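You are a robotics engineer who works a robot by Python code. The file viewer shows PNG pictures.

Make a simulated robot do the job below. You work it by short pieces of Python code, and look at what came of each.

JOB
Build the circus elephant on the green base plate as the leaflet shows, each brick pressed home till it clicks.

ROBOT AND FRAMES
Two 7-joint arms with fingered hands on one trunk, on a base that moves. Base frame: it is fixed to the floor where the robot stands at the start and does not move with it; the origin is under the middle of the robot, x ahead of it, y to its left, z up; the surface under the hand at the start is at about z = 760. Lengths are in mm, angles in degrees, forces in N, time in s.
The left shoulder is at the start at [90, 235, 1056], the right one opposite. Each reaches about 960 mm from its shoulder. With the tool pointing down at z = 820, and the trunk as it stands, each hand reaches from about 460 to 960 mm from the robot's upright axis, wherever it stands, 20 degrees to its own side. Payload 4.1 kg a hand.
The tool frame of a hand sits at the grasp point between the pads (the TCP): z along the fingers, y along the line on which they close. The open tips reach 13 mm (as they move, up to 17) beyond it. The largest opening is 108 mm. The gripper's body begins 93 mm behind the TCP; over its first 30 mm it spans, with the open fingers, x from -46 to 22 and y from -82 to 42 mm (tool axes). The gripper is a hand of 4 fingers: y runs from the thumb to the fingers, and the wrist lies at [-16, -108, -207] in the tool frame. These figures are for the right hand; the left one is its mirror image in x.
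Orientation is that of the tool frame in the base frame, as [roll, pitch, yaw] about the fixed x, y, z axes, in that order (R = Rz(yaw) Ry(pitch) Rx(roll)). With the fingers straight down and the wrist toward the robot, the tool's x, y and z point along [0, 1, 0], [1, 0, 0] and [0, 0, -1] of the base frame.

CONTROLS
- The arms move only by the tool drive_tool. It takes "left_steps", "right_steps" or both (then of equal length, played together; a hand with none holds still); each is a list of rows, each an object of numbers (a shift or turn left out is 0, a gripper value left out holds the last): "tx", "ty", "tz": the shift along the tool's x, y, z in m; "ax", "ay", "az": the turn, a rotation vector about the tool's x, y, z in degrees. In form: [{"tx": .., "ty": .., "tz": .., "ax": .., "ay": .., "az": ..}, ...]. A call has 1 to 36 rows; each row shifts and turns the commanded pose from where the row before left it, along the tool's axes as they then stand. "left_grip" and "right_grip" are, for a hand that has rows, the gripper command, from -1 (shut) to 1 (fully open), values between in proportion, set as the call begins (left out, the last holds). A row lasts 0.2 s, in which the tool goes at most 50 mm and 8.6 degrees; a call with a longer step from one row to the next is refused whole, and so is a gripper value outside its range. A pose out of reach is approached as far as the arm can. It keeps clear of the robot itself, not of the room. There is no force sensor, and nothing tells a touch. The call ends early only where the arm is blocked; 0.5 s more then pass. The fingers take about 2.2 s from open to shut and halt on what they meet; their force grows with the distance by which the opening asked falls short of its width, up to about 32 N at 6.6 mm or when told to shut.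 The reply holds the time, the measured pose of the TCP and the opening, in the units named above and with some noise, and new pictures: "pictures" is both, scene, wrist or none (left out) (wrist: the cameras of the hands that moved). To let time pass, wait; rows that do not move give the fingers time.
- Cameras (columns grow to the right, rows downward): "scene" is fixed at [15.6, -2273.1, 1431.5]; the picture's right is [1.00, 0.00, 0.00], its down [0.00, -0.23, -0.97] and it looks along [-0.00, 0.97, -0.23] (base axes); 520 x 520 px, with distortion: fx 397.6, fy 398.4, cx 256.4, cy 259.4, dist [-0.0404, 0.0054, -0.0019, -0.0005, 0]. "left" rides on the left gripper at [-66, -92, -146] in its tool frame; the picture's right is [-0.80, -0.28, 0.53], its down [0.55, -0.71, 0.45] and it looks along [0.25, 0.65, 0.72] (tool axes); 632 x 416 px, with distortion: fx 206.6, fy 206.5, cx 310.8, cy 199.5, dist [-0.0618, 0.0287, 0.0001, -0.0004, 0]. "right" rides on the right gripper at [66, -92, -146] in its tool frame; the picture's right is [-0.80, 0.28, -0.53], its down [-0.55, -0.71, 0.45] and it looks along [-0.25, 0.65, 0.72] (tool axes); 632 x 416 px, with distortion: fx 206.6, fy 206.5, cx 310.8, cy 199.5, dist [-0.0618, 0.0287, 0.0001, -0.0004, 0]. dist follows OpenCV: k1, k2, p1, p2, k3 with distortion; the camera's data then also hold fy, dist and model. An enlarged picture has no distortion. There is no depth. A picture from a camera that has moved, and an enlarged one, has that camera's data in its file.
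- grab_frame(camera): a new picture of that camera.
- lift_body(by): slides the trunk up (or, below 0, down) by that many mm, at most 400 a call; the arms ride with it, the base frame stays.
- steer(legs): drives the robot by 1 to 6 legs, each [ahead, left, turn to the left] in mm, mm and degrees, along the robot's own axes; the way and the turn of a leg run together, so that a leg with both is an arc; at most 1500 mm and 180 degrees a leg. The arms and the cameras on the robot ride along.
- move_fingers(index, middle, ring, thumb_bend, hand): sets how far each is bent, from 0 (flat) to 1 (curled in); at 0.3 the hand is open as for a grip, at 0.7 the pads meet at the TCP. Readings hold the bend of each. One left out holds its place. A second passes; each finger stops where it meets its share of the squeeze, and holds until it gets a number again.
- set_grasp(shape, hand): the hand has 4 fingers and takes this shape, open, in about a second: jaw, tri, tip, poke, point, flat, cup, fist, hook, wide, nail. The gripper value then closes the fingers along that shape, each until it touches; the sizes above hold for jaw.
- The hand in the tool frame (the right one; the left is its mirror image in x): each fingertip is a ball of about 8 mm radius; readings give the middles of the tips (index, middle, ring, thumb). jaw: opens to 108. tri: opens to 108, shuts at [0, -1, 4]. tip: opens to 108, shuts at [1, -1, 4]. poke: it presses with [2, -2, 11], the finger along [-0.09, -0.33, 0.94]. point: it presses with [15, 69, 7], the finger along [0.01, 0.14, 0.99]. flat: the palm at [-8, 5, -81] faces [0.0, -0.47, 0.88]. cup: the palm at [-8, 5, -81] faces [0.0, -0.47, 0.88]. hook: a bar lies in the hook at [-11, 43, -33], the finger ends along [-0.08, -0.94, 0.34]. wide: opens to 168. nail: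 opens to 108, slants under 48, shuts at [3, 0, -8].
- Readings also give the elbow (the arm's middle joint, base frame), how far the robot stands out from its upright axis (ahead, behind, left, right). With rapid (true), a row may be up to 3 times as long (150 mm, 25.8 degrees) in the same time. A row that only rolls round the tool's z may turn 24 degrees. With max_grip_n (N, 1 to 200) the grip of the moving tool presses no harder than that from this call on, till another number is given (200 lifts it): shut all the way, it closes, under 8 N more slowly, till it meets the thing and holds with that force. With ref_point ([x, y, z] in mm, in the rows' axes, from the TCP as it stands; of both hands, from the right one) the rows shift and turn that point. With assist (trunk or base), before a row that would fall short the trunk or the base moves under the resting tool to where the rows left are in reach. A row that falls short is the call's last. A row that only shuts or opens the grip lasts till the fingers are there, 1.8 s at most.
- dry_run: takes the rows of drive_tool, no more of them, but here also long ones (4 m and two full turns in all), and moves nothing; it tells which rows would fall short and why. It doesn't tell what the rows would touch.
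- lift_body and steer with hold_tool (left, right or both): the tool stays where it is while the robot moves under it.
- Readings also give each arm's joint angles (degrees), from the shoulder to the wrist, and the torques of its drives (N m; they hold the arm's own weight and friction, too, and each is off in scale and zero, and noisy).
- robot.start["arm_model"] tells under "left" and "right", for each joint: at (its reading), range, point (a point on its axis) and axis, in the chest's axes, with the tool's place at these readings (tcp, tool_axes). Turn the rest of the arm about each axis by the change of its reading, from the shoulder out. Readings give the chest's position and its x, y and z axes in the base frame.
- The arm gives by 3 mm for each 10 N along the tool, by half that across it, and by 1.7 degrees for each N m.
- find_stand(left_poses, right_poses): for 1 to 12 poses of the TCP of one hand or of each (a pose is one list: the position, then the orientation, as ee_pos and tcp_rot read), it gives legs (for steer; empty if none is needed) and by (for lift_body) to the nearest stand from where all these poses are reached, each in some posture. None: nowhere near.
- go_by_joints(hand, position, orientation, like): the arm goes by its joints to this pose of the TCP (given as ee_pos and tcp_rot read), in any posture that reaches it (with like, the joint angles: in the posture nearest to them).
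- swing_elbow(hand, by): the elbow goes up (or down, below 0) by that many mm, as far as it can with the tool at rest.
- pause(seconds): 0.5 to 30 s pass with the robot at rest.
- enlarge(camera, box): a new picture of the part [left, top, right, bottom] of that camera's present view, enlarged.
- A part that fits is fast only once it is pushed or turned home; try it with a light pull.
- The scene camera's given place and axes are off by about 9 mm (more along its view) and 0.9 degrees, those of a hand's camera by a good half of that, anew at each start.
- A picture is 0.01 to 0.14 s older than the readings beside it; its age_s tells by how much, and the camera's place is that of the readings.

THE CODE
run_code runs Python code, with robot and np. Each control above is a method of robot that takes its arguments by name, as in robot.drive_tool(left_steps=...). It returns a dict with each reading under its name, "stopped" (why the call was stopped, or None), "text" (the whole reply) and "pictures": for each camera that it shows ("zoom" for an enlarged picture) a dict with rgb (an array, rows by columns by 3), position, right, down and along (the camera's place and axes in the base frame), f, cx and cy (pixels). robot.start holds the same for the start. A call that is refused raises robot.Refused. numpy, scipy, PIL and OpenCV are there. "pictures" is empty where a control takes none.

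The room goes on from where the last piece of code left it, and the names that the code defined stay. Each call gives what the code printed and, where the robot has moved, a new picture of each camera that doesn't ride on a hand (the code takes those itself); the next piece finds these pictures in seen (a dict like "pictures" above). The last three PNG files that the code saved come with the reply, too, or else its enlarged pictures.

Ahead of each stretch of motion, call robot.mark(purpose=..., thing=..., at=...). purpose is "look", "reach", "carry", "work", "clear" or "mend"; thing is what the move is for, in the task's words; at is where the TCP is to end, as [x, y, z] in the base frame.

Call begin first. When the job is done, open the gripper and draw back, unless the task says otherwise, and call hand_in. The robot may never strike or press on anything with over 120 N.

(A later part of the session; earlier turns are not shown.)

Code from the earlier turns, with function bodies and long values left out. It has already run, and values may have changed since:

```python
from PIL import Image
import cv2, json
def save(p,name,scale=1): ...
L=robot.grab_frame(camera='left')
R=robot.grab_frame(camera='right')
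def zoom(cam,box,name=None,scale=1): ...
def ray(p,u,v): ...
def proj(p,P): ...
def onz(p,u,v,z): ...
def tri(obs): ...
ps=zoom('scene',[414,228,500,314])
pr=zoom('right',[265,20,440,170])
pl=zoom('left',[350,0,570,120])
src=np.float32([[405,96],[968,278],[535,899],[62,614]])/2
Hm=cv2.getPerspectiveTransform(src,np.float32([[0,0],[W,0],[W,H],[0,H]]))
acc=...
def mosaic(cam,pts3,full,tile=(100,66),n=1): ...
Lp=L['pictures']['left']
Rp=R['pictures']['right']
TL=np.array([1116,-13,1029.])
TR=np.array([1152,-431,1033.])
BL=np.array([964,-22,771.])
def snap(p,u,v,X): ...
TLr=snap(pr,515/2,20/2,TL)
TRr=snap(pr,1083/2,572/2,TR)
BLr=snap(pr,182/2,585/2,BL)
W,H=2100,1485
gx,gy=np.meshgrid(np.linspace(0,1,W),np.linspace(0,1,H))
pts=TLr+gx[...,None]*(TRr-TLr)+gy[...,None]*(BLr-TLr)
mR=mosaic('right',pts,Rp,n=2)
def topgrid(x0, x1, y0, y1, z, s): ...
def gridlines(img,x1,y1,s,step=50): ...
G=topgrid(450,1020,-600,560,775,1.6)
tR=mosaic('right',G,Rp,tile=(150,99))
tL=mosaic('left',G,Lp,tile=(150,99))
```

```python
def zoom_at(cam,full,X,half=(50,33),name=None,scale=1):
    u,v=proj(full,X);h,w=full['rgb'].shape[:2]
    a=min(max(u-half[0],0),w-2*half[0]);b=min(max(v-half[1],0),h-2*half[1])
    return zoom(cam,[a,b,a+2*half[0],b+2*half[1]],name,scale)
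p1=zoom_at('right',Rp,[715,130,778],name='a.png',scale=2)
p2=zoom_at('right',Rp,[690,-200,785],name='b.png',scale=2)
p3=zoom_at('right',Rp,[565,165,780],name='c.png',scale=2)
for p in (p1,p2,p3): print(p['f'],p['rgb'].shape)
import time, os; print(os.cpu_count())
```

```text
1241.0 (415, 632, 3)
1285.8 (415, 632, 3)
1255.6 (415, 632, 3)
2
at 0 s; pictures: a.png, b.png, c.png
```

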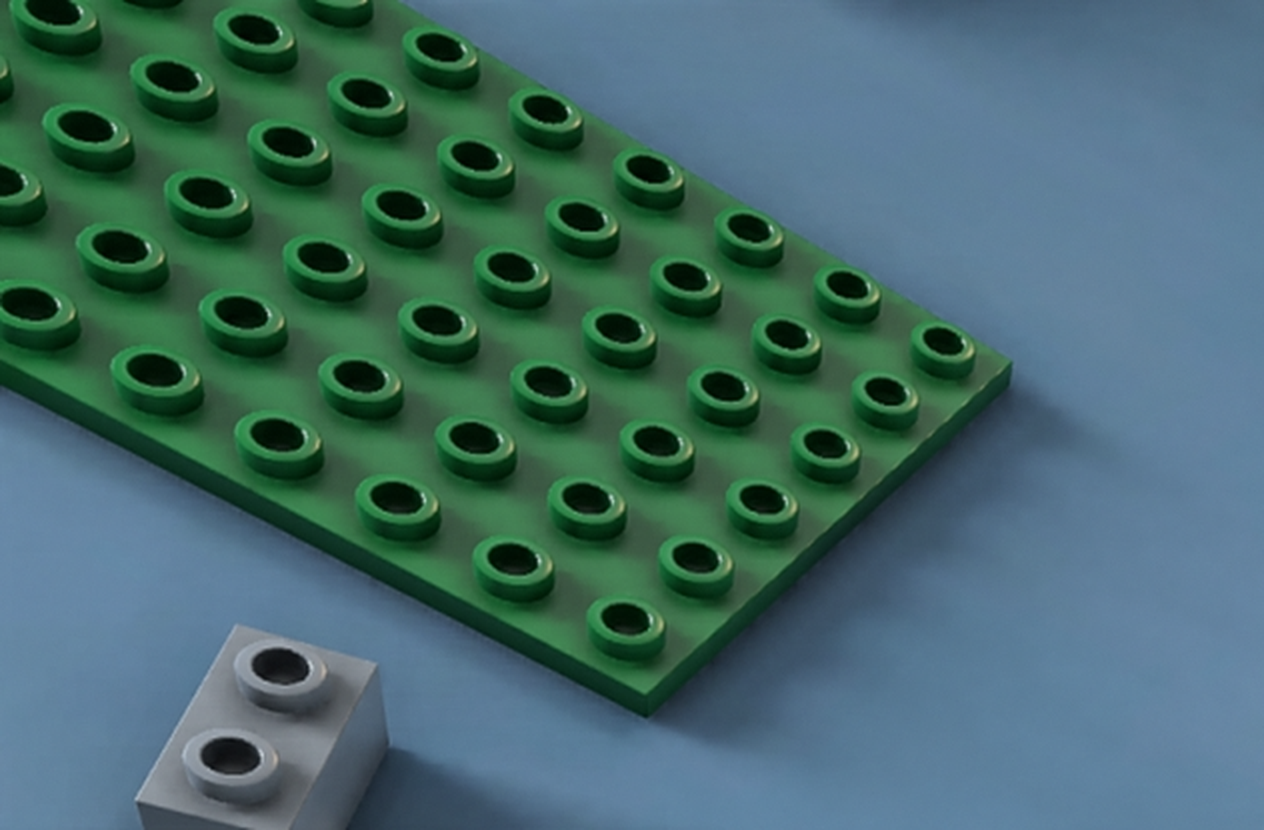

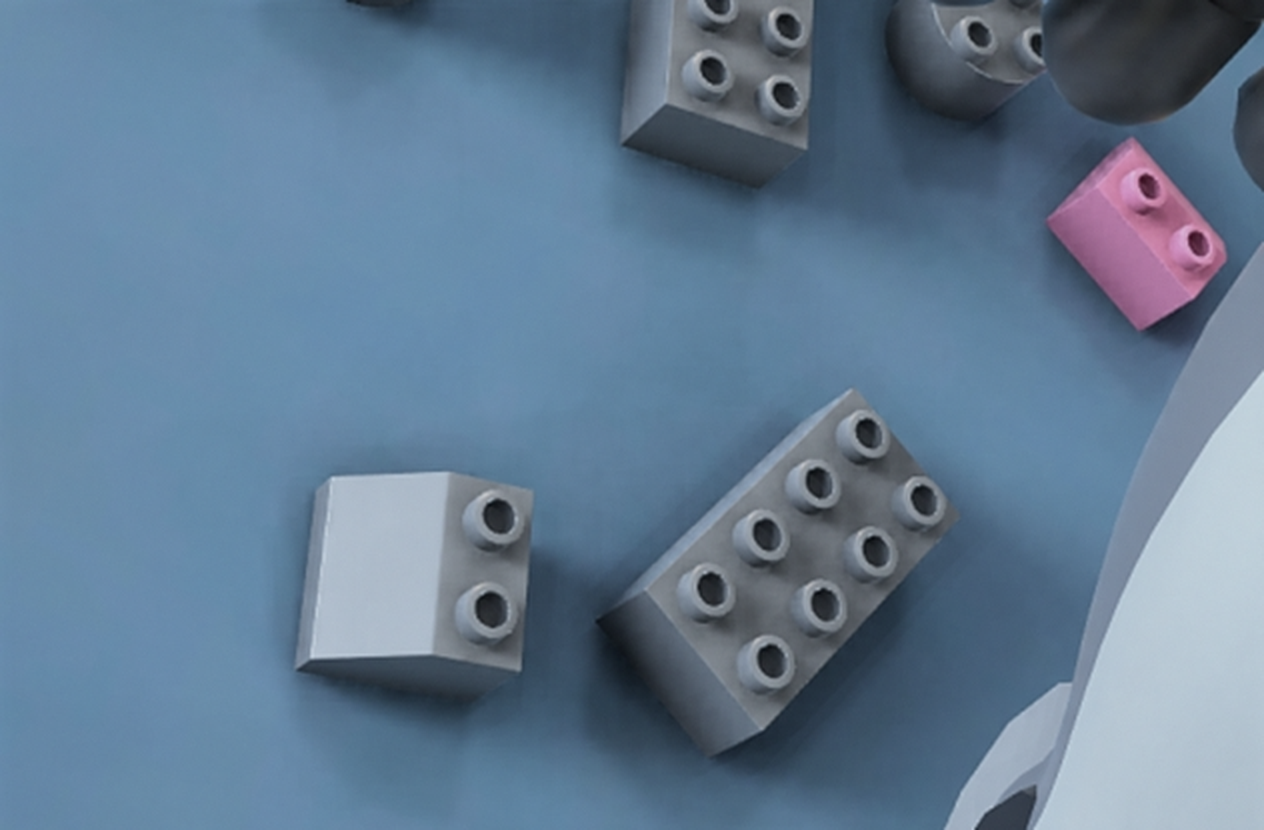

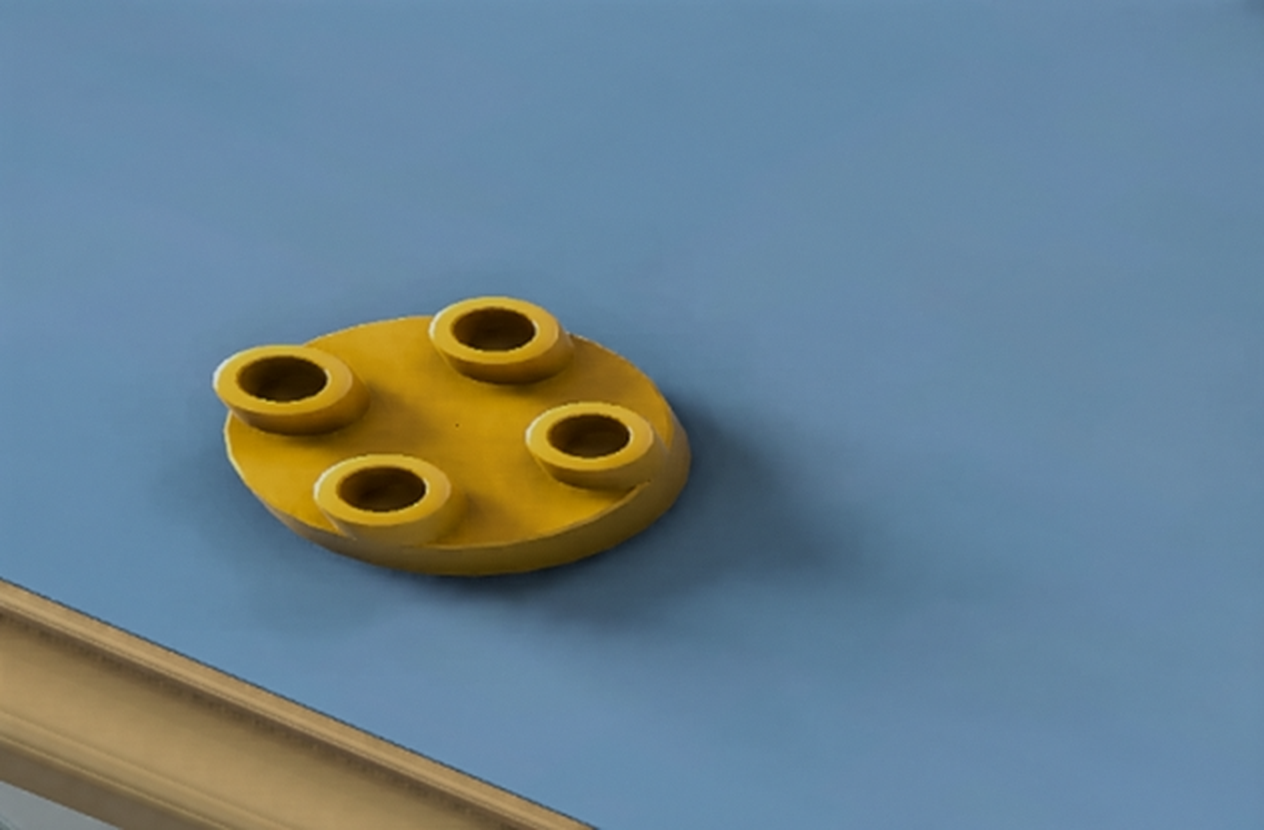

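```python
lib=r'''
import numpy as np, cv2
from scipy.spatial.transform import Rotation as Rot
from scipy.optimize import least_squares
from PIL import Image
D=dict(P=16.0,rin=2.85,rout=4.7,sh=4.5,H=19.2,HP=6.4,HB=4.0,gap=0.1,lip=4.0)
def mk(R=None,t=(0,0,0)):
    T=np.eye(4)
    if R is not None: T[:3,:3]=R
    T[:3,3]=t;return T
def inv(T):
    return mk(T[:3,:3].T,-T[:3,:3].T@T[:3,3])
def ap(T,X): return np.asarray(X,float)@T[:3,:3].T+T[:3,3]
def Rz(a): return Rot.from_euler('z',a,degrees=True).as_matrix()
def Rx(a): return Rot.from_euler('x',a,degrees=True).as_matrix()
def Ry(a): return Rot.from_euler('y',a,degrees=True).as_matrix()
def ex(v): return mk(Rot.from_rotvec(np.radians(v[3:6])).as_matrix(),v[:3])
def lg(T): return np.r_[T[:3,3],np.degrees(Rot.from_matrix(T[:3,:3]).as_rotvec())]
def pose(p,r): return mk(Rot.from_euler('xyz',r,degrees=True).as_matrix(),p)
def unpose(T): return np.r_[T[:3,3],Rot.from_matrix(T[:3,:3]).as_euler('xyz',degrees=True)]
def camT(p):
    M=np.stack([p['right'],p['down'],p['along']],1);u,s,vt=np.linalg.svd(M)
    return mk(u@vt,p['position'])
def pix(q,Xc):
    return np.stack([q['f']*Xc[...,0]/Xc[...,2]+q['cx'],q['f']*Xc[...,1]/Xc[...,2]+q['cy']],-1)
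# brick frame: origin middle of the bottom, x along nx, z up. slopes: studs on the +y row, falling toward -y
class Brick:
    def __init__(s,kind,nx,ny,h=None):
        s.kind,s.nx,s.ny=kind,nx,ny;s.hk=h or 'H';s.build()
    def build(s):
        P=D['P'];s.h=h=D[s.hk];a=s.a=s.nx*P/2-D['gap'];b=s.b=s.ny*P/2-D['gap']
        s.studs=np.array([[(i-(s.nx-1)/2)*P,(j-(s.ny-1)/2)*P,h+D['sh']] for i in range(s.nx) for j in range(s.ny) if s.kind!='slope' or j==s.ny-1])
        pts=[];tan=[];typ=[]
        def line(A,B,t,step=1.5):
            A=np.array(A,float);B=np.array(B,float);n=max(2,int(np.linalg.norm(B-A)/step));d=(B-A)/np.linalg.norm(B-A)
            for k in range(n): pts.append(A+(B-A)*(k+.5)/n);tan.append(d);typ.append(t)
        def circ(c,r,t,n):
            for k in range(n):
                w=2*np.pi*(k+.5)/n;pts.append(np.array(c)+r*np.array([np.cos(w),np.sin(w),0]));tan.append([-np.sin(w),np.cos(w),0]);typ.append(t)
        for c in s.studs: circ(c,D['rin'],0,20)
        if s.kind=='round':
            circ([0,0,h],a,1,72);circ([0,0,0],a,2,72)
            s.planes=[(np.array([np.cos(w),np.sin(w),0]),a) for w in np.arange(36)*np.pi/18]
        else:
            s.planes=[(np.array([1.,0,0]),a),(np.array([-1.,0,0]),a),(np.array([0,1.,0]),b),(np.array([0,-1.,0]),b)]
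            prof=[(-b,0),(b,0),(b,h),(-b,h)] if s.kind=='box' else [(-b,0),(b,0),(b,h),(0,h),(-b,D['lip'])]
            if s.kind=='slope':
                n=np.array([0,-(h-D['lip']),b]);n/=np.linalg.norm(n);s.planes.append((n,n[2]*h))
            for k,(y,z) in enumerate(prof):
                line([-a,y,z],[a,y,z],2 if z==0 else 1);y2,z2=prof[(k+1)%len(prof)]
                for x in (-a,a): line([x,y,z],[x,y2,z2],2 if z==z2==0 else (3 if y==y2 else 1))
        s.planes+=[(np.array([0,0,1.]),h),(np.array([0,0,-1.]),0)]
        s.pts,s.tan,s.typ=np.array(pts),np.array(tan),np.array(typ)
    def samples(s,C):
        pts,tan,typ=s.pts,s.tan,s.typ
        if s.kind=='round':
            d=np.hypot(C[0],C[1])
            if d>s.a*1.5:
                w0=np.arctan2(C[1],C[0]);dw=np.arccos(s.a/d);zs=np.arange(1,s.h-.9,1.2)
                e=np.array([[s.a*np.cos(w),s.a*np.sin(w),z] for w in (w0-dw,w0+dw) for z in zs])
                pts=np.r_[pts,e];tan=np.r_[tan,np.tile([0,0,1.],(len(e),1))];typ=np.r_[typ,[3]*len(e)]
        return pts,tan,typ
    def blocks(s,C,X,eps=0.25,studs=True):
        # does the brick hide the points X from C (both in its frame)?
        d=X-C;t0=np.zeros(len(X));t1=np.ones(len(X))
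        for n,o in s.planes:
            den=d@n;num=(o-eps)-C@n
            with np.errstate(divide='ignore',invalid='ignore'): t=num/den
            t0=np.where(den<0,np.maximum(t0,t),t0);t1=np.where(den>0,np.minimum(t1,t),t1)
        hit=t0<t1
        if studs:
            with np.errstate(divide='ignore',invalid='ignore'):
                ta=(s.h+D['sh']-0.3-C[2])/d[:,2];tb=(s.h-C[2])/d[:,2]
            lo=np.clip(np.minimum(ta,tb),0,1);hi=np.clip(np.maximum(ta,tb),0,1);dd=(d[:,:2]**2).sum(1)
            for c in s.studs:
                t=np.clip(((c[:2]-C[:2])@d[:,:2].T)/dd,lo,hi)
                r=np.linalg.norm(C[:2]+t[:,None]*d[:,:2]-c[:2],axis=1)
                hit|=(r<D['rout']+0.3)&(hi>lo)
        return hit
def seg_block(C,X,A,B,r):
    # ray C->X passes within r of the segment AB
    hit=np.zeros(len(X),bool);d=X-C;dd=(d*d).sum(1)
    for k in np.linspace(0,1,max(2,int(np.linalg.norm(B-A)/3))):
        c=A+(B-A)*k;t=np.clip(d@(c-C)/dd,0,1);hit|=np.linalg.norm(C+t[:,None]*d-c,axis=1)<r
    return hit
def prep(q):
    if 'g' not in q: q['g']=cv2.GaussianBlur(np.sqrt(q['rgb'].astype(np.float32)*255+300),(0,0),0.8)
    return q['g']
def find_edges(q,T,m,rng,others=(),caps=(),types=(0,1,2,3),minc=2.0):
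    # T: object in camera frame; rng in mm; others: (Brick,T in cam); caps: (A,B,r) in cam
    C=inv(T)[:3,3];pts,tan,typ=m.samples(C)
    Xc=ap(T,pts);uv=pix(q,Xc);h,w=q['rgb'].shape[:2]
    sc=q['f']/np.linalg.norm(T[:3,3]);R=max(2.5,rng*sc)
    ok=np.isin(typ,types)&(uv[:,0]>R+1)&(uv[:,0]<w-R-2)&(uv[:,1]>R+1)&(uv[:,1]<h-R-2)&(Xc[:,2]>10)
    pts,tan,typ,Xc,uv=[a[ok] for a in (pts,tan,typ,Xc,uv)]
    if not len(pts): return None
    ok=~m.blocks(C,pts,studs=True)
    for mo,To in others:
        Ti=inv(To);ok&=~mo.blocks(Ti[:3,3],ap(Ti,Xc),eps=-0.0 if False else 0.2)
    for A,B,r in caps: ok&=~seg_block(np.zeros(3),Xc,A,B,r)
    if 'mask' in q: ok&=~q['mask'][uv[:,1].astype(int),uv[:,0].astype(int)]
    pts,tan,typ,Xc,uv=[a[ok] for a in (pts,tan,typ,Xc,uv)]
    if not len(pts): return None
    t=pix(q,ap(T,pts+0.05*tan))-uv;t/=np.linalg.norm(t,axis=1)[:,None]+1e-9
    n=np.stack([-t[:,1],t[:,0]],1)  # for the holes: outward
    ss=np.arange(-np.ceil(R)-1,np.ceil(R)+1.01,0.5);g=prep(q);prof=0
    for k in (-1.2,0,1.2):
        U=(uv[:,None]+ss[None,:,None]*n[:,None]+k*t[:,None]).astype(np.float32)
        prof=prof+cv2.remap(g,U[...,0],U[...,1],cv2.INTER_LINEAR)/3
    gr=(prof[:,2:]-prof[:,:-2]);s2=ss[1:-1]
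    mag=np.where((typ==0)[:,None],gr.mean(2),np.sqrt((gr**2).mean(2)))
    pk=(mag[:,1:-1]>=mag[:,:-2])&(mag[:,1:-1]>mag[:,2:])
    scv=np.where(pk,mag[:,1:-1]*np.exp(-0.7*(s2[1:-1]/R)**2),-1);k=scv.argmax(1)+1;i=np.arange(len(k))
    a,b,c=mag[i,k-1],mag[i,k],mag[i,k+1];off=s2[k]+0.5*np.clip(0.5*(a-c)/(a-2*b+c-1e-9),-1,1)
    good=(scv.max(1)>0)&(b>np.where(typ==0,1.5*minc,minc))
    e=uv+off[:,None]*n
    return dict(q=q,pts=pts[good],typ=typ[good],n=n[good],e=e[good],c=b[good],sc=sc,all=uv,nall=len(uv))
def eres(E,T):
    return ((pix(E['q'],ap(T,E['pts']))-E['e'])*E['n']).sum(1)
def fit(views,m,T0,rngs=(1.5,1.0,0.6,0.4),dof=(0,1,2,3,4,5),prior=None,types=(0,1,2,3),pivot=None,minc=2.0):
    """views: list of dict(q=picture,Tc=ref->camera,others=,caps=); T0 object in ref. prior: sigmas (object axes) about T0"""
    dof=list(dof);x=np.zeros(len(dof));Pv=mk(t=pivot if pivot is not None else [0,0,m.h])
    def TT(x):
        v=np.zeros(6);v[dof]=x;return T0@Pv@ex(v)@inv(Pv)
    for rng in rngs:
        Es=[(v,find_edges(v['q'],v['Tc']@TT(x),m,rng,v.get('others',()),v.get('caps',()),types,minc)) for v in views]
        Es=[(v,E) for v,E in Es if E is not None and len(E['pts'])]
        if not Es: return T0,dict(n=0,rms=9,frac=0,Es=[],sd=np.full(len(dof),99.),cov=None)
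        def r0(x):
            T=TT(x);return np.concatenate([eres(E,v['Tc']@T) for v,E in Es])
        scs=np.concatenate([np.full(len(E['pts']),E['sc']) for v,E in Es]);w=np.ones(len(scs))
        for it in range(5):
            r=r0(x);cpx=np.maximum(0.6,0.35*rng*scs);w=1/(1+(r/cpx)**2)
            J=np.stack([(r0(x+1e-3*np.eye(len(x))[k])-r)/1e-3 for k in range(len(x))],1)
            k0=0.15 # samples are correlated
            A=(J*w[:,None]**2).T@J*k0;bb=(J*w[:,None]**2).T@r*k0
            if prior is not None:
                pw=1/np.array(prior,float)[dof]**2;A=A+np.diag(pw);bb=bb+pw*x
            x=x-np.linalg.solve(A+1e-9*np.eye(len(x)),bb)
    r=r0(x);inl=np.abs(r)<np.maximum(1.0,0.2*scs);cov=np.linalg.inv(A+1e-9*np.eye(len(x)))
    return TT(x),dict(n=int(inl.sum()),rms=float(np.sqrt((r[inl]**2).mean())) if inl.any() else 9,frac=inl.sum()/sum(E['nall'] for v,E in Es),Es=Es,sd=np.sqrt(np.diag(cov)),cov=cov,x=x)
def holemap(v,T,m,span,s=4):
    # response to a dark disc in a bright ring, in the plane of the stud tops of pose T
    ax=np.arange(-span,span+1e-6,1/s);X,Y=np.meshgrid(ax,ax);Pp=np.stack([X,Y,np.full_like(X,m.h+D['sh'])],-1)
    q=v['q'];U=pix(q,ap(v['Tc']@T,Pp)).astype(np.float32);g=np.log(cv2.remap(prep(q),U[...,0],U[...,1],cv2.INTER_LINEAR,borderMode=cv2.BORDER_REPLICATE).mean(2))
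    h,w=q['rgb'].shape[:2];val=(U[...,0]>0)&(U[...,0]<w)&(U[...,1]>0)&(U[...,1]<h)
    k=np.arange(-5*s,5*s+1)/s;kx,ky=np.meshgrid(k,k);rr=np.hypot(kx,ky);an=np.arctan2(ky,kx);out=[]
    for j in range(6):
        sec=np.cos(an-j*np.pi/3)>np.cos(np.pi/5);ki=(rr<D['rin']-.2)&(rr>1.2)&sec;ko=(rr>D['rin']+.2)&(rr<D['rin']+1.2)&sec
        out.append(cv2.filter2D(g,-1,(ko/ko.sum()-ki/ki.sum()).astype(np.float32)))
    out=np.clip(np.array(out),-.1,.3);return (0.5*out.mean(0)+0.5*out.min(0))*val
def search(views,m,T,dxy=8,dyaw=8,step=1.5,s=4):
    span=np.hypot(m.a,m.b)+dxy+4;span=np.ceil(span);M=sum(holemap(v,T,m,span,s) for v in views);M=np.clip(M,0,None);n=int(dxy*s);c=int(span*s);best=(-9,)
    for a in np.arange(-dyaw,dyaw+1e-6,step):
        acc=0
        for p in m.studs@Rz(a).T:
            u=c+int(round(p[0]*s));w=c+int(round(p[1]*s));acc=acc+M[w-n:w+n+1,u-n:u+n+1]
        k=np.unravel_index(acc.argmax(),acc.shape)
        if acc[k]>best[0]: best=(acc[k],(k[1]-n)/s,(k[0]-n)/s,a)
    return T@mk(Rz(best[3]),[best[1],best[2],0]),best[0]/len(m.studs)
def draw(q,items,scale=2,Es=()):
    im=cv2.resize(np.asarray(q['rgb']).astype(np.uint8),None,fx=scale,fy=scale,interpolation=cv2.INTER_CUBIC)
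    for it in items:
        m,T,col=it[:3];C=inv(T)[:3,3];pts,tan,typ=m.samples(C);ok=~m.blocks(C,pts)
        for u,v in pix(q,ap(T,pts[ok])): 
            if abs(u)<5000 and abs(v)<5000: cv2.circle(im,(int(round(((u+.5)*scale-.5)*8)),int(round(((v+.5)*scale-.5)*8))),9,col,-1,cv2.LINE_AA,3)
    return im
'''
open('vis.py','w').write(lib);exec(lib)
np.set_printoptions(precision=2,suppress=True,linewidth=170)
BASE=Brick('box',12,6,'HB')
# plate frame: x along the long side toward -y of the base, y toward +x of the base
def tiles(cam,full,Xs,half=(50,33)): return [zoom_at(cam,full,X,half) for X in Xs]
qR=tiles('right',Rp,[[715,135,778],[705,240,778]]);qL=tiles('left',Lp,[[715,140,778],[705,235,778]])
res={}
for nm,qs,c in (('R',qR,[712,197,766]),('L',qL,[712,189,766])):
    vs=[dict(q=q,Tc=inv(camT(qs[0]))) for q in qs]
    T0=mk(Rz(-85.5),c);T1,s=search(vs,BASE,T0,7,3,0.5)
    T2,inf=fit(vs,BASE,T1,(2.5,2,1.5,1,0.6,0.5),types=(0,));print(nm,unpose(T1),s,unpose(T2),inf['n'],inf['rms'],inf['frac'],inf['sd'])
    res[nm]=(vs,T2,inf)
    Image.fromarray(draw(qs[0],[(BASE,vs[0]['Tc']@T2,(255,0,255))])).save(nm+'.png')
    print('hole radius bias',np.mean([np.mean(-eres(E,v['Tc']@T2))/E['sc'] for v,E in inf['Es']]))
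```

```text
R [716.44 201.11 766.     0.     0.   -84.5 ] 0.26769912 [711.33 195.49 773.48   0.18   0.29 -84.32] 1767 0.24630371737953508 1.0 [0.2  0.22 0.3  0.08 0.07 0.04]
hole radius bias 0.011732676947330371
L [714.95 189.73 766.     0.     0.   -85.  ] 0.37943122 [716.37 189.34 762.33  -0.36   0.15 -84.96] 2087 0.38325724675692513 0.9738684087727485 [0.04 0.14 0.29 0.17 0.16 0.06]
hole radius bias -0.11051219886707521
at 0 s; pictures: R.png, L.png
```

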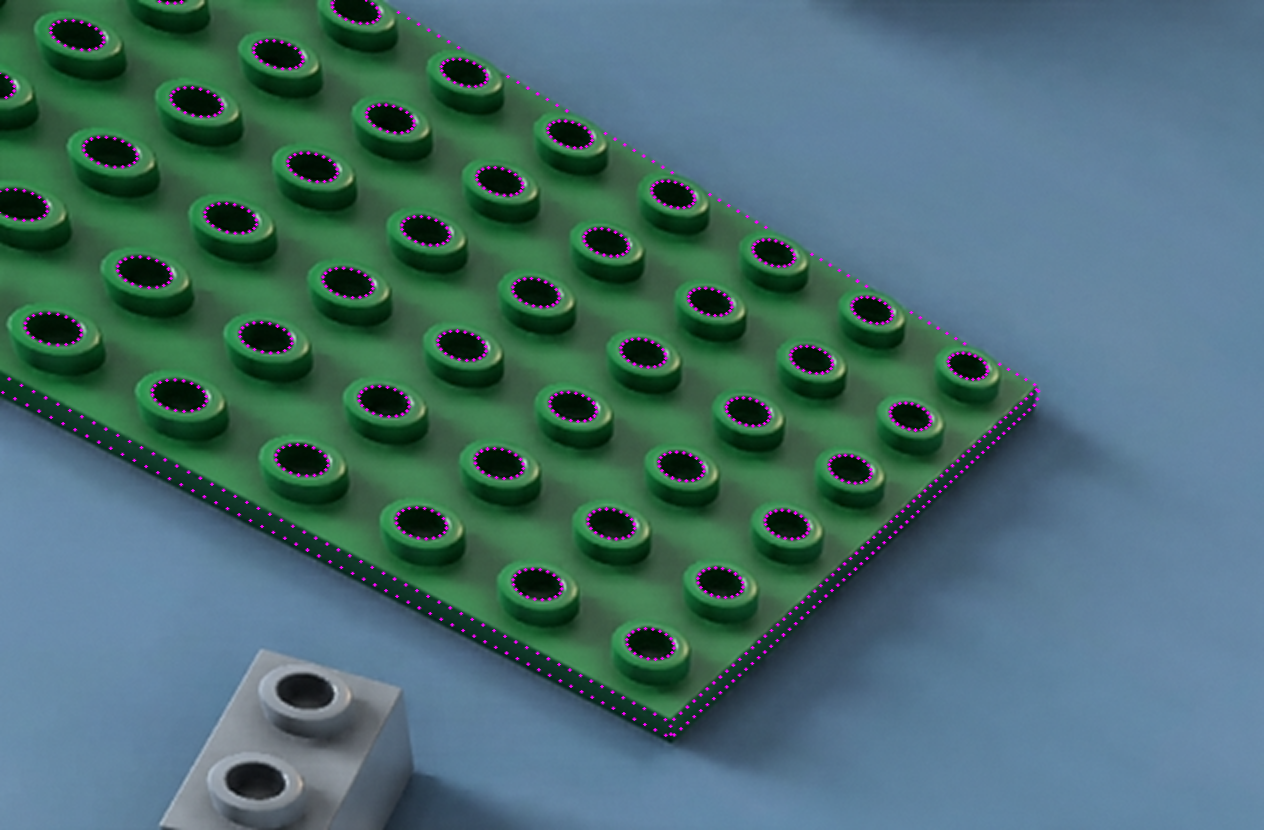

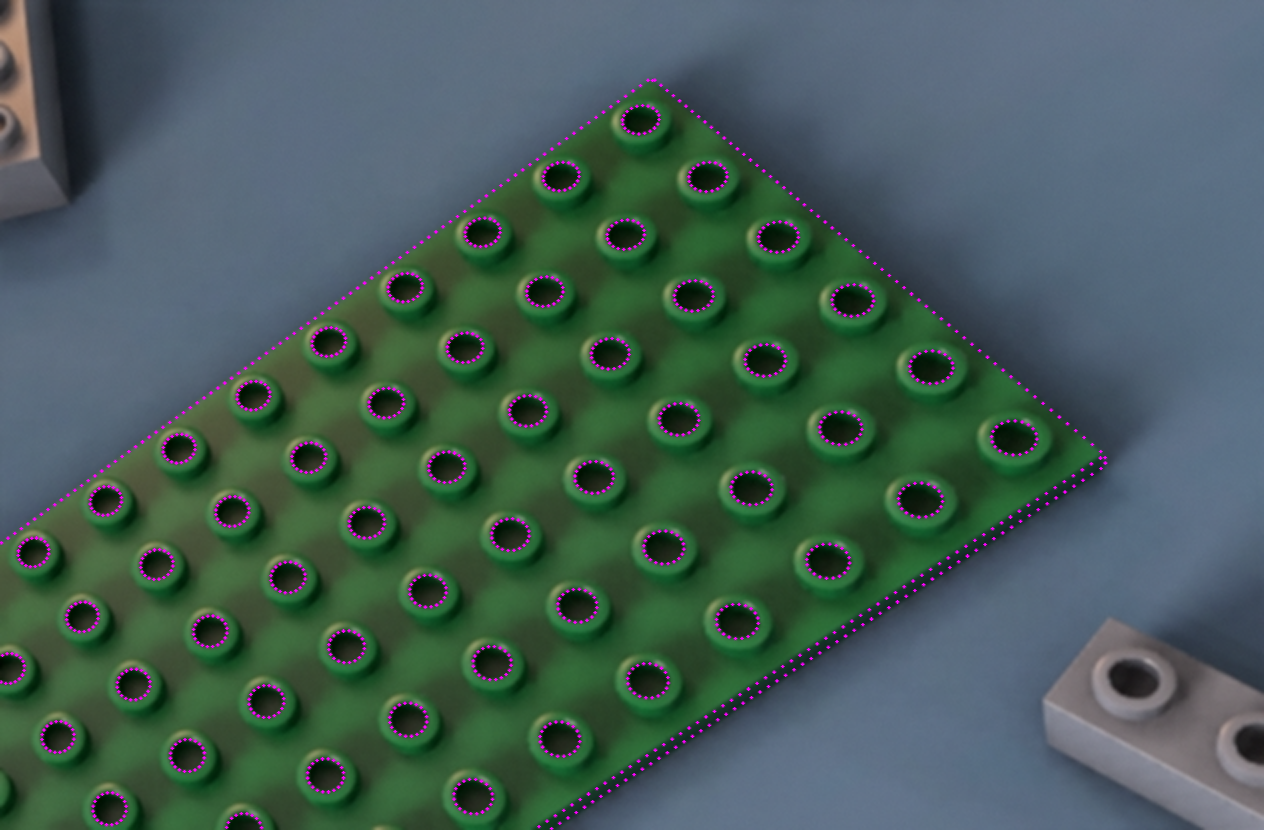

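```python
vs,TpR,inf=res['R'];vsL,TpL,_=res['L']
# plate thickness / stud height from the straight edges
for hb in (4,4.8,5.6,6.4):
  for sh in (4.2,4.5,4.8):
    D['HB']=hb;D['sh']=sh;m=Brick('box',12,6,'HB');T=TpR@mk(t=[0,0,8.5-hb-sh])
    o=[]
    for t in (1,2):
        E=[find_edges(v['q'],v['Tc']@T,m,0.9,types=(t,)) for v in vs];r=np.concatenate([eres(e,v['Tc']@T) for e,v in zip(E,vs)]);o+=[len(r),np.median(np.abs(r))]
    print(hb,sh,np.array(o))
D['sh']=4.5
```

```text
4 4.2 [320.     0.57 180.     2.81]
4 4.5 [309.     0.92 182.     2.45]
4 4.8 [301.     1.42 181.     1.96]
4.8 4.2 [320.     0.57 181.     1.61]
4.8 4.5 [309.     0.92 181.     1.12]
4.8 4.8 [301.     1.42 182.     0.63]
5.6 4.2 [320.     0.57 182.     0.27]
5.6 4.5 [309.     0.92 181.     0.29]
5.6 4.8 [301.     1.42 181.     0.8 ]
6.4 4.2 [320.     0.57 181.     1.15]
6.4 4.5 [309.     0.92 181.     1.69]
6.4 4.8 [301.     1.42 181.     2.24]
at 0 s; pictures: none, as the robot has not moved
```

```python
for gap in (0.1,0.2,0.3):
  for sh in (3.2,3.4,3.6,3.8,4.0,4.2):
    D['HB']=10-sh;D['sh']=sh;D['gap']=gap;m=Brick('box',12,6,'HB');T=TpR@mk(t=[0,0,-1.5])
    o=[]
    for t in (1,2):
        E=[find_edges(v['q'],v['Tc']@T,m,0.9,types=(t,)) for v in vs];r=np.concatenate([eres(e,v['Tc']@T) for e,v in zip(E,vs)]);o+=[len(r),np.median(np.abs(r)),np.mean(np.abs(r))]
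    print(gap,sh,np.array(o))
```

```text
0.1 3.2 [328.     1.32   1.54 182.     0.19   0.21]
0.1 3.4 [335.     0.93   1.21 182.     0.19   0.21]
0.1 3.6 [353.     0.58   0.96 182.     0.19   0.21]
0.1 3.8 [343.     0.27   0.7  182.     0.19   0.21]
0.1 4.0 [331.     0.42   0.59 182.     0.19   0.21]
0.1 4.2 [320.     0.57   0.59 182.     0.19   0.21]
0.2 3.2 [332.     1.54   1.63 182.     0.22   0.3 ]
0.2 3.4 [340.     1.18   1.29 182.     0.22   0.3 ]
0.2 3.6 [351.     0.87   1.1  182.     0.22   0.3 ]
0.2 3.8 [336.     0.51   0.73 182.     0.22   0.3 ]
0.2 4.0 [324.     0.19   0.38 182.     0.22   0.3 ]
0.2 4.2 [314.     0.3    0.33 182.     0.22   0.3 ]
0.3 3.2 [335.     1.69   1.7  182.     0.53   0.6 ]
0.3 3.4 [355.     1.39   1.45 182.     0.53   0.6 ]
0.3 3.6 [340.     1.05   1.17 182.     0.53   0.6 ]
0.3 3.8 [331.     0.7    0.79 182.     0.53   0.6 ]
0.3 4.0 [319.     0.35   0.42 182.     0.53   0.6 ]
0.3 4.2 [312.     0.14   0.19 182.     0.53   0.6 ]
at 0 s; pictures: none, as the robot has not moved
```

```python
D.update(sh=4.2,HB=5.8,gap=0.2)
BASE=Brick('box',12,6,'HB')
TpR=res['R'][1]@mk(t=[0,0,-1.5]);TpL=res['L'][1]@mk(t=[0,0,-1.5])
# rough guesses from the top views (z=775 plane), stud-pattern middle; yaw of brick x axis in base
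guess={ # name:(kind,nx,ny,h,cam,(col,row in top mosaic of the stud middle),yaw)
'r1':('round',2,2,'H','R',(904,462),27),'r2':('round',2,2,'H','R',(1082,395),-14),'r3':('round',2,2,'H','L',(1294,313),30),'r4':('round',2,2,'H','L',(1334,196),22),
'b26a':('box',6,2,'H','R',(919,215),-95),'b26b':('box',6,2,'H','R',(1188,325),19),
's22':('slope',2,2,'H','R',(1199,582),-160),'g12a':('box',2,1,'H','R',(697,608),22),'g12b':('box',2,1,'H','R',(901,737),-85),
'g24a':('box',4,2,'H','R',(1288,521),-22),'g24b':('box',4,2,'H','R',(551,237),-24),'red':('box',4,2,'H','L',(385,251),4),
'w1':('box',2,1,'H','L',(467,230),70),'w2':('box',2,1,'H','L',(299,230),68),'s24':('slope',4,2,'H','L',(303,441),-133),
'g23':('box',3,2,'H','L',(303,731),-30),'ps1':('slope',2,2,'H','R',(1371,329),70),'yr':('round',2,2,'HP','R',(611,734),-20)}
M={};TB={}
crops=[]
for n,(kind,nx,ny,h,c,(col,row),yaw) in guess.items():
    m=M[n]=Brick(kind,nx,ny,h);full,Tp,cam=(Rp,TpR,'right') if c=='R' else (Lp,TpL,'left')
    X=np.array([1020-row/1.6,560-col/1.6,775]);q=zoom_at(cam,full,X);Tc=inv(camT(full))@Tp
    C=inv(Tc)[:3,3];Xp=ap(inv(Tp),X);Xp=C+(Xp-C)*(m.h+D['sh']-C[2])/(Xp[2]-C[2])
    Rr=Rz(yaw-unpose(Tp)[5]);T0=mk(Rr,Xp-Rr@m.studs.mean(0));v=[dict(q=q,Tc=Tc)]
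    T1,s=search(v,m,T0,4,12 if kind!='round' else 44);T2,inf=fit(v,m,T1,(1.2,0.8,0.6),dof=(0,1,5),types=(0,))
    TB[n]=T2;print(n,round(s,2),unpose(T2)[[0,1,5]],inf['n'],round(inf['frac'],2),unpose(TpL@T2)[[0,1,5]])
    im=draw(q,[(m,Tc@T2,(255,0,255))]);u,w=(pix(q,ap(Tc@T2,[0,0,10]))*2).astype(int);im=cv2.copyMakeBorder(im,300,300,300,300,0)
    crops.append(im[w+150:w+450,u+130:u+470])
Image.fromarray(np.vstack([np.hstack(crops[i:i+5]+[np.zeros_like(crops[0])]*(5-len(crops[i:i+5]))) for i in range(0,len(crops),5)])).save('a.png')
```

```text
r1 0.3 [204.22 -14.22 110.78] 80 1.0 [720.14 -15.34  25.82]
r2 0.3 [313.53  15.3   69.82] 80 1.0 [ 759.15 -121.63  -15.14]
r3 0.26 [436.73  64.51 113.07] 77 0.96 [ 818.99 -240.03   28.11]
r4 0.24 [468.35 134.22 104.46] 73 0.91 [ 891.21 -265.41   19.51]
b26a 0.3 [227.41 133.25 -10.71] 240 1.0 [869.08 -25.48 -95.67]
b26b 0.3 [380.    51.24 102.98] 235 0.98 [ 800.79 -184.68   18.02]
s22 0.3 [ 364.31 -103.56  -75.53] 40 1.0 [ 645.22 -182.66 -160.49]
g12a 0.3 [ 72.85 -88.71 106.93] 40 1.0 [634.4  108.98  21.97]
g12b 0.3 [ 185.5  -175.99   -0.4 ] 40 1.0 [557.35 -10.91 -85.36]
g24a 0.3 [428.12 -70.73  63.09] 158 0.99 [ 683.52 -243.34  -21.87]
g24b 0.3 [  9.17 138.35  61.28] 159 0.99 [854.98 192.36 -23.68]
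red 0.3 [-115.95  151.49   88.85] 113 0.71 [857.08 318.15   3.9 ]
w1 0.29 [-63.8  159.25 155.65] 31 0.78 [869.38 266.88  70.69]
w2 0.3 [-166.6   168.03  150.61] 31 0.78 [869.1  370.06  65.65]
s24 0.3 [-181.84   33.37  -48.88] 72 0.9 [ 733.62  373.41 -133.83]
g23 0.3 [-189.95 -137.79   55.71] 120 1.0 [562.42 366.45 -29.24]
ps1 0.3 [492.06  45.55 154.75] 40 1.0 [ 804.97 -296.81   69.79]
yr 0.3 [   7.32 -153.29   64.72] 72 0.9 [564.31 168.58 -20.23]
at 0 s; pictures: a.png
```

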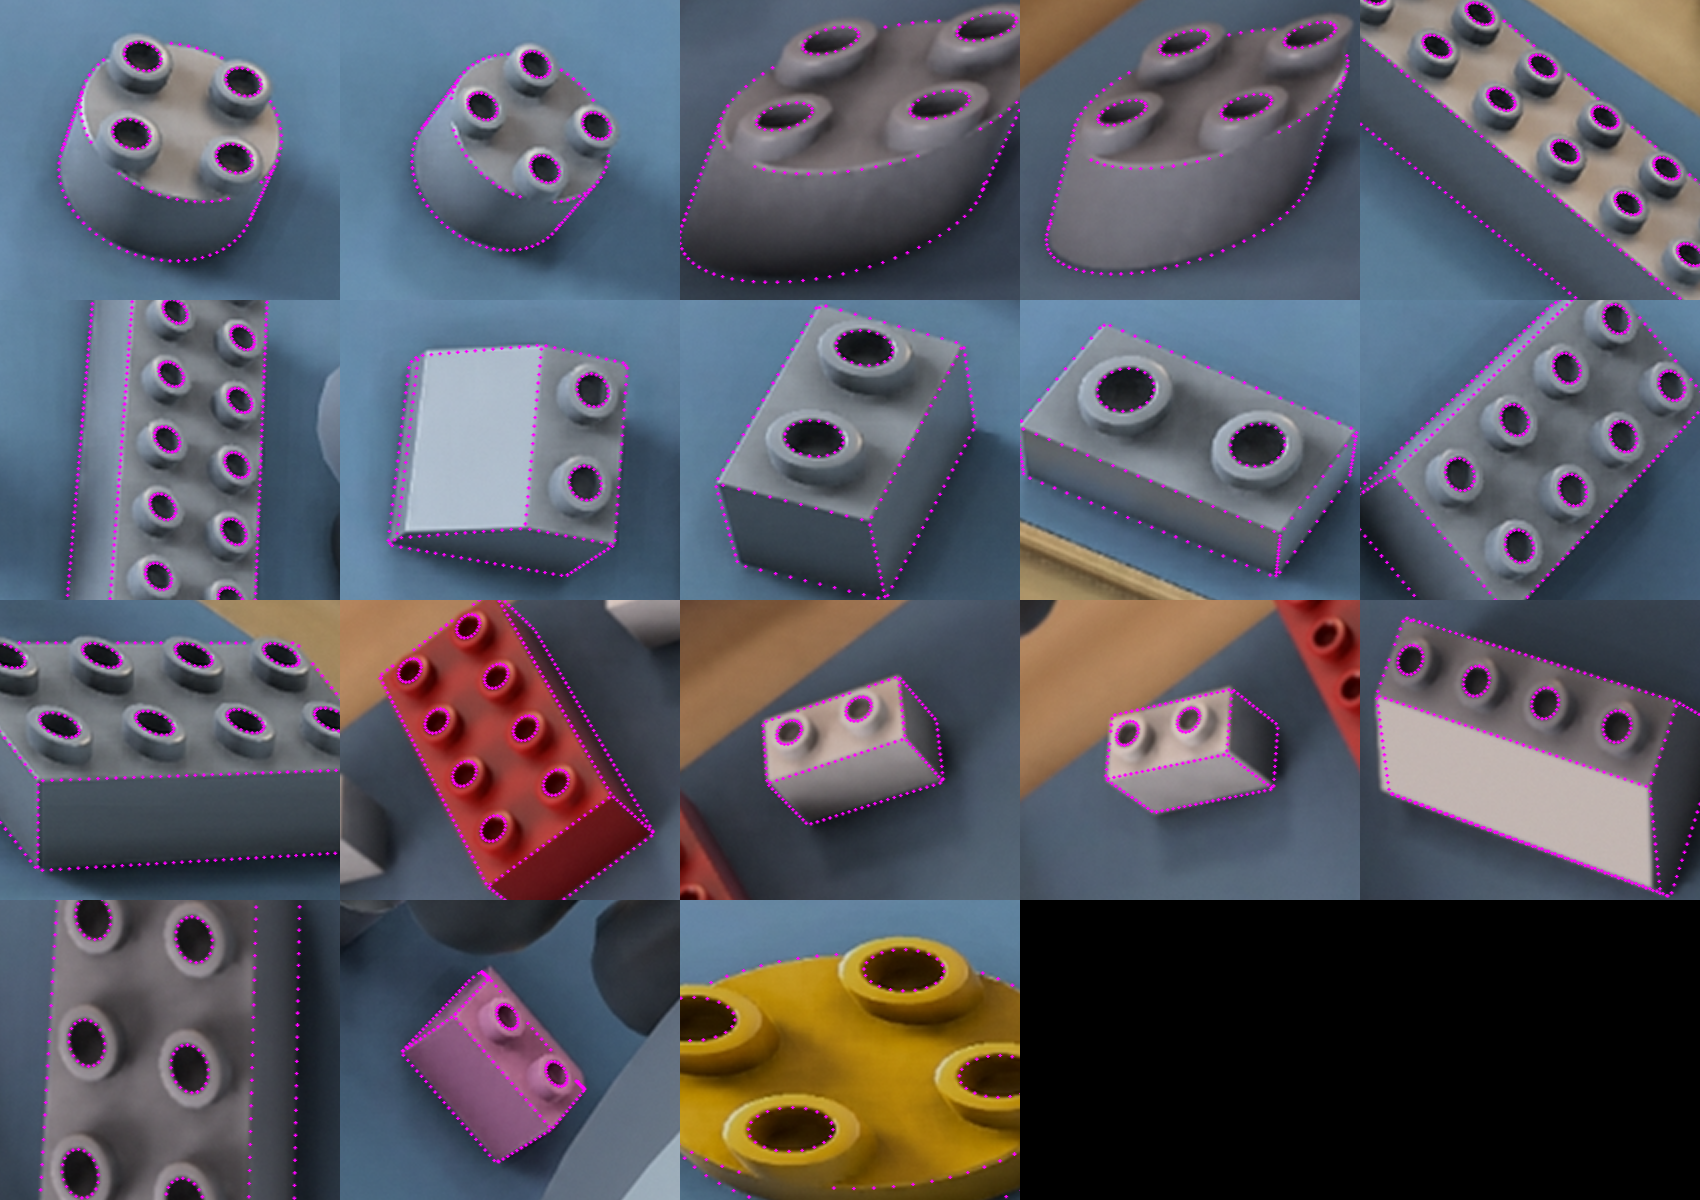

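```python
D['lip']=5.8
for n in M: M[n].build()
M['ps2']=Brick('slope',2,2);M['pr']=Brick('round',2,2);M['yp']=Brick('box',4,2,'HP')
def lev(k): return D['HB']+k*D['H']
slots={'legA':('r1',-64,16,0,0),'legB':('r2',-64,-16,0,0),'legC':('r3',0,16,0,0),'legD':('r4',0,-16,0,0),
'bodyA':('b26a',-32,16,1,0),'bodyB':('b26b',-32,-16,1,0),'tr0':('s22',64,0,0,90),'tr1':('g12a',56,0,1,90),
'back':('g24b',-64,0,2,90),'red':('red',-32,0,2,90),'tr2':('g12b',56,0,2,90),'neck':('g23',8,0,2,0),'wA':('w1',0,24,2,0),'wB':('w2',0,-24,2,0),
'rump':('s24',-64,0,3,-90),'yp':('yp',-32,0,3,90),'head':('g24a',32,0,3,0),'earA':('ps1',0,32,3,180),'earB':('ps2',0,-32,3,0),'hat':('pr',32,0,4,0),'top':('yr',32,0,5,0)}
def slotT(s): _,x,y,k,a=slots[s];return mk(Rz(a),[x,y,lev(k)])
def overlay(cs,names,box,sc=4):
    # cs: bottom corners left(-96,-48), front(96,-48), right(96,48) in mR pixels
    A,B,Cc=[np.array(c,float) for c in cs];exx=(B-A)/192;eyy=(Cc-B)/96
    # orthographic: rows orthogonal and equally long
    s2=exx[0]**2+eyy[0]**2;ez=np.array([0,-np.sqrt(s2-exx[1]**2-eyy[1]**2)]);Pm=np.stack([exx,eyy,ez],1);o=(A+Cc)/2
    view=np.cross(Pm[0],Pm[1]);view/=np.linalg.norm(view);view*=np.sign(view[2]);C=view*1e5
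    im=cv2.resize(mR[box[1]:box[3],box[0]:box[2]].astype(np.uint8),None,fx=sc,fy=sc,interpolation=cv2.INTER_CUBIC)
    items=[(M[slots[s][0]],slotT(s)) for s in names]
    for m,T in items:
        pts,_,_=m.samples(ap(inv(T),C));X=ap(T,pts);ok=np.ones(len(X),bool)
        for m2,T2 in items: ok&=~m2.blocks(ap(inv(T2),C),ap(inv(T2),X))
        for u,v in (X[ok]@Pm.T+o-box[:2]+.5)*sc: cv2.circle(im,(int(u),int(v)),1,(0,255,255),-1)
    return im
ks=list(slots)
a=overlay([(862,449),(1128,548),(1222,478)],ks[:4],(850,330,1240,560),3)
b=overlay([(58,873),(323,971),(418,902)],ks[:10],(45,710,435,980),3)
Image.fromarray(np.vstack([a,b])).save('a.png')
Image.fromarray(overlay([(577,1286),(959,1430),(1095,1329)],ks,(560,1040,1110,1440),3)).save('b.png')
```

```text
at 0 s; pictures: a.png, b.png
```

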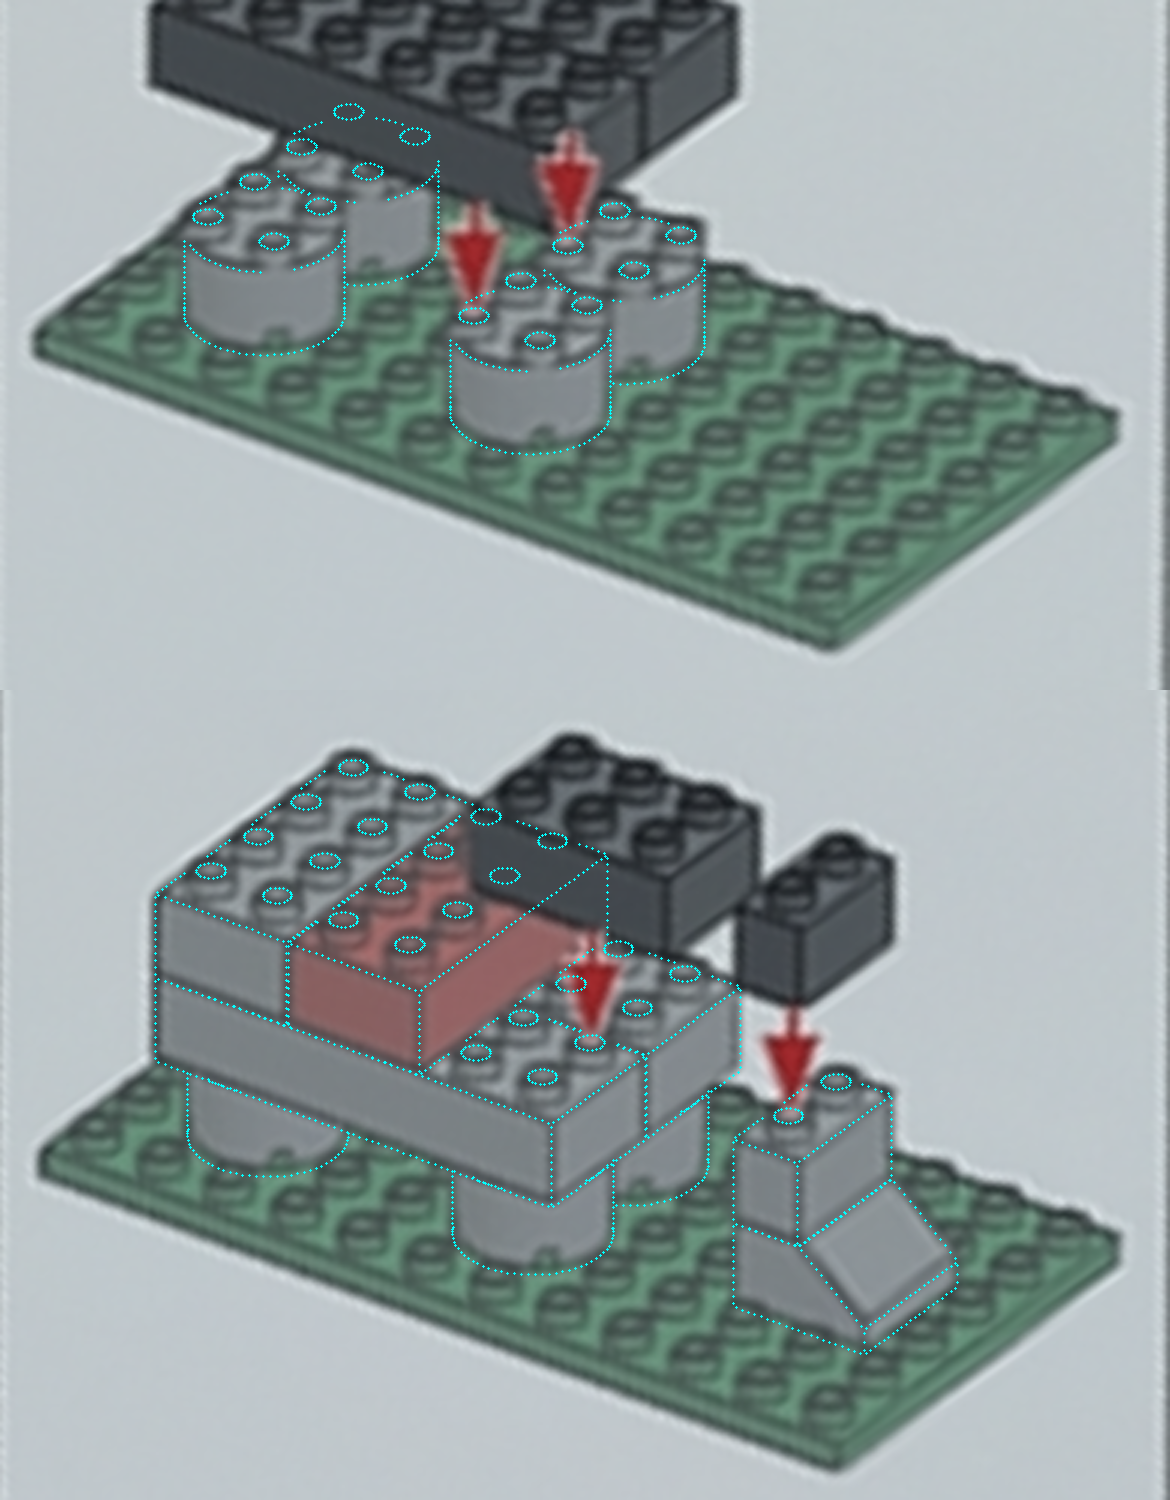

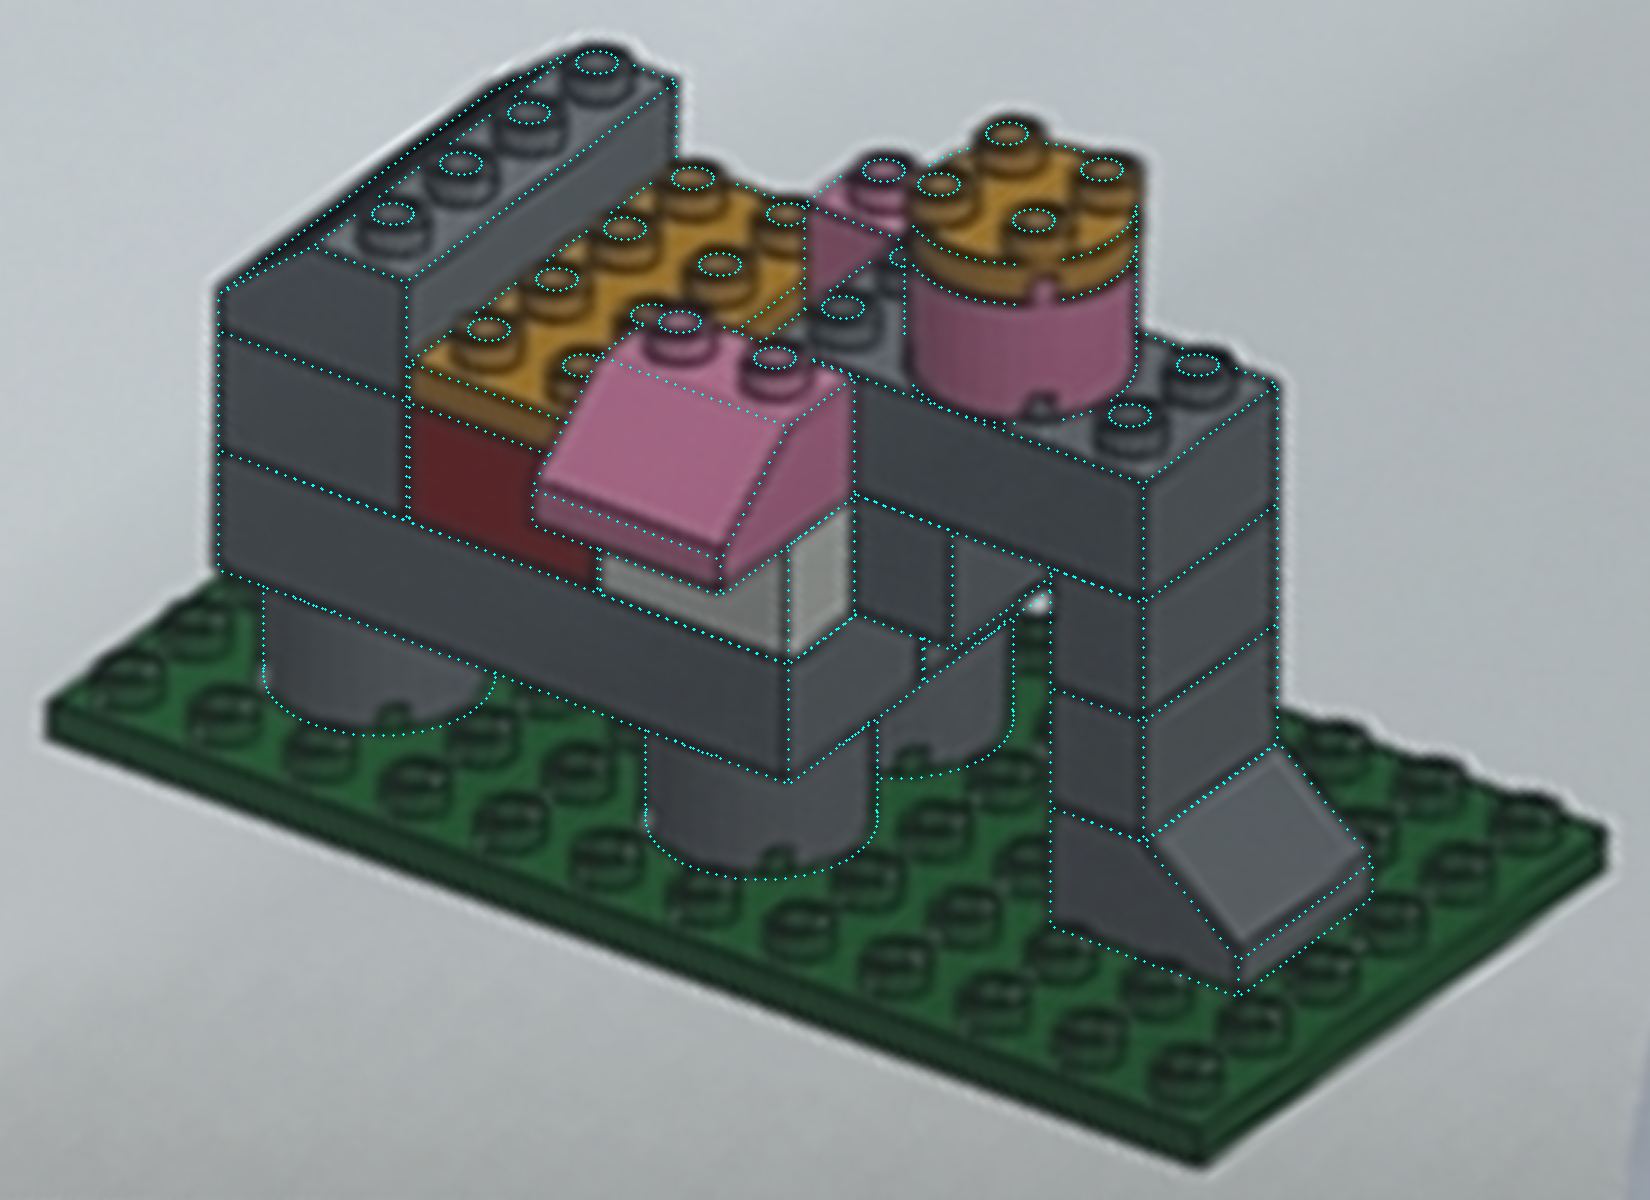

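```python
D['lip']=7.6
for n in M: M[n].build()
st=robot.start
def toolT(r,h): return pose(r[h+'_ee_pos'],r[h+'_tcp_rot'])
for h,p in (('left',Lp),('right',Rp)): print(h,inv(toolT(st,h))@camT(p))
Sp=st['pictures']['scene']
zoom('scene',[300,175,386,261],'a.png',2)
ims=[]
for h,full in (('right',Rp),('left',Lp)):
    Tt=toolT(st,h);tips=ap(Tt,st[h+'_fingertips']);row=[]
    for X in (tips[:3].mean(0),tips[3]):
        q=zoom_at(h,full,X);im=q['rgb'].copy()
        for t in tips:
            u,v=proj(q,t);cv2.circle(im,(int(u),int(v)),int(8*q['f']/((t-q['position'])@q['along'])),(255,0,255),1)
        row.append(im)
    ims.append(np.hstack(row))
Image.fromarray(np.vstack(ims)).save('b.png')
```

```text
left [[  -0.8     0.55    0.25  -65.45]
 [  -0.28   -0.71    0.65  -92.3 ]
 [   0.53    0.45    0.72 -145.01]
 [   0.      0.      0.      1.  ]]
right [[  -0.8    -0.55   -0.25   64.75]
 [   0.28   -0.7     0.65  -91.  ]
 [  -0.53    0.45    0.72 -144.69]
 [   0.      0.      0.      1.  ]]
at 0 s; pictures: a.png, b.png
```

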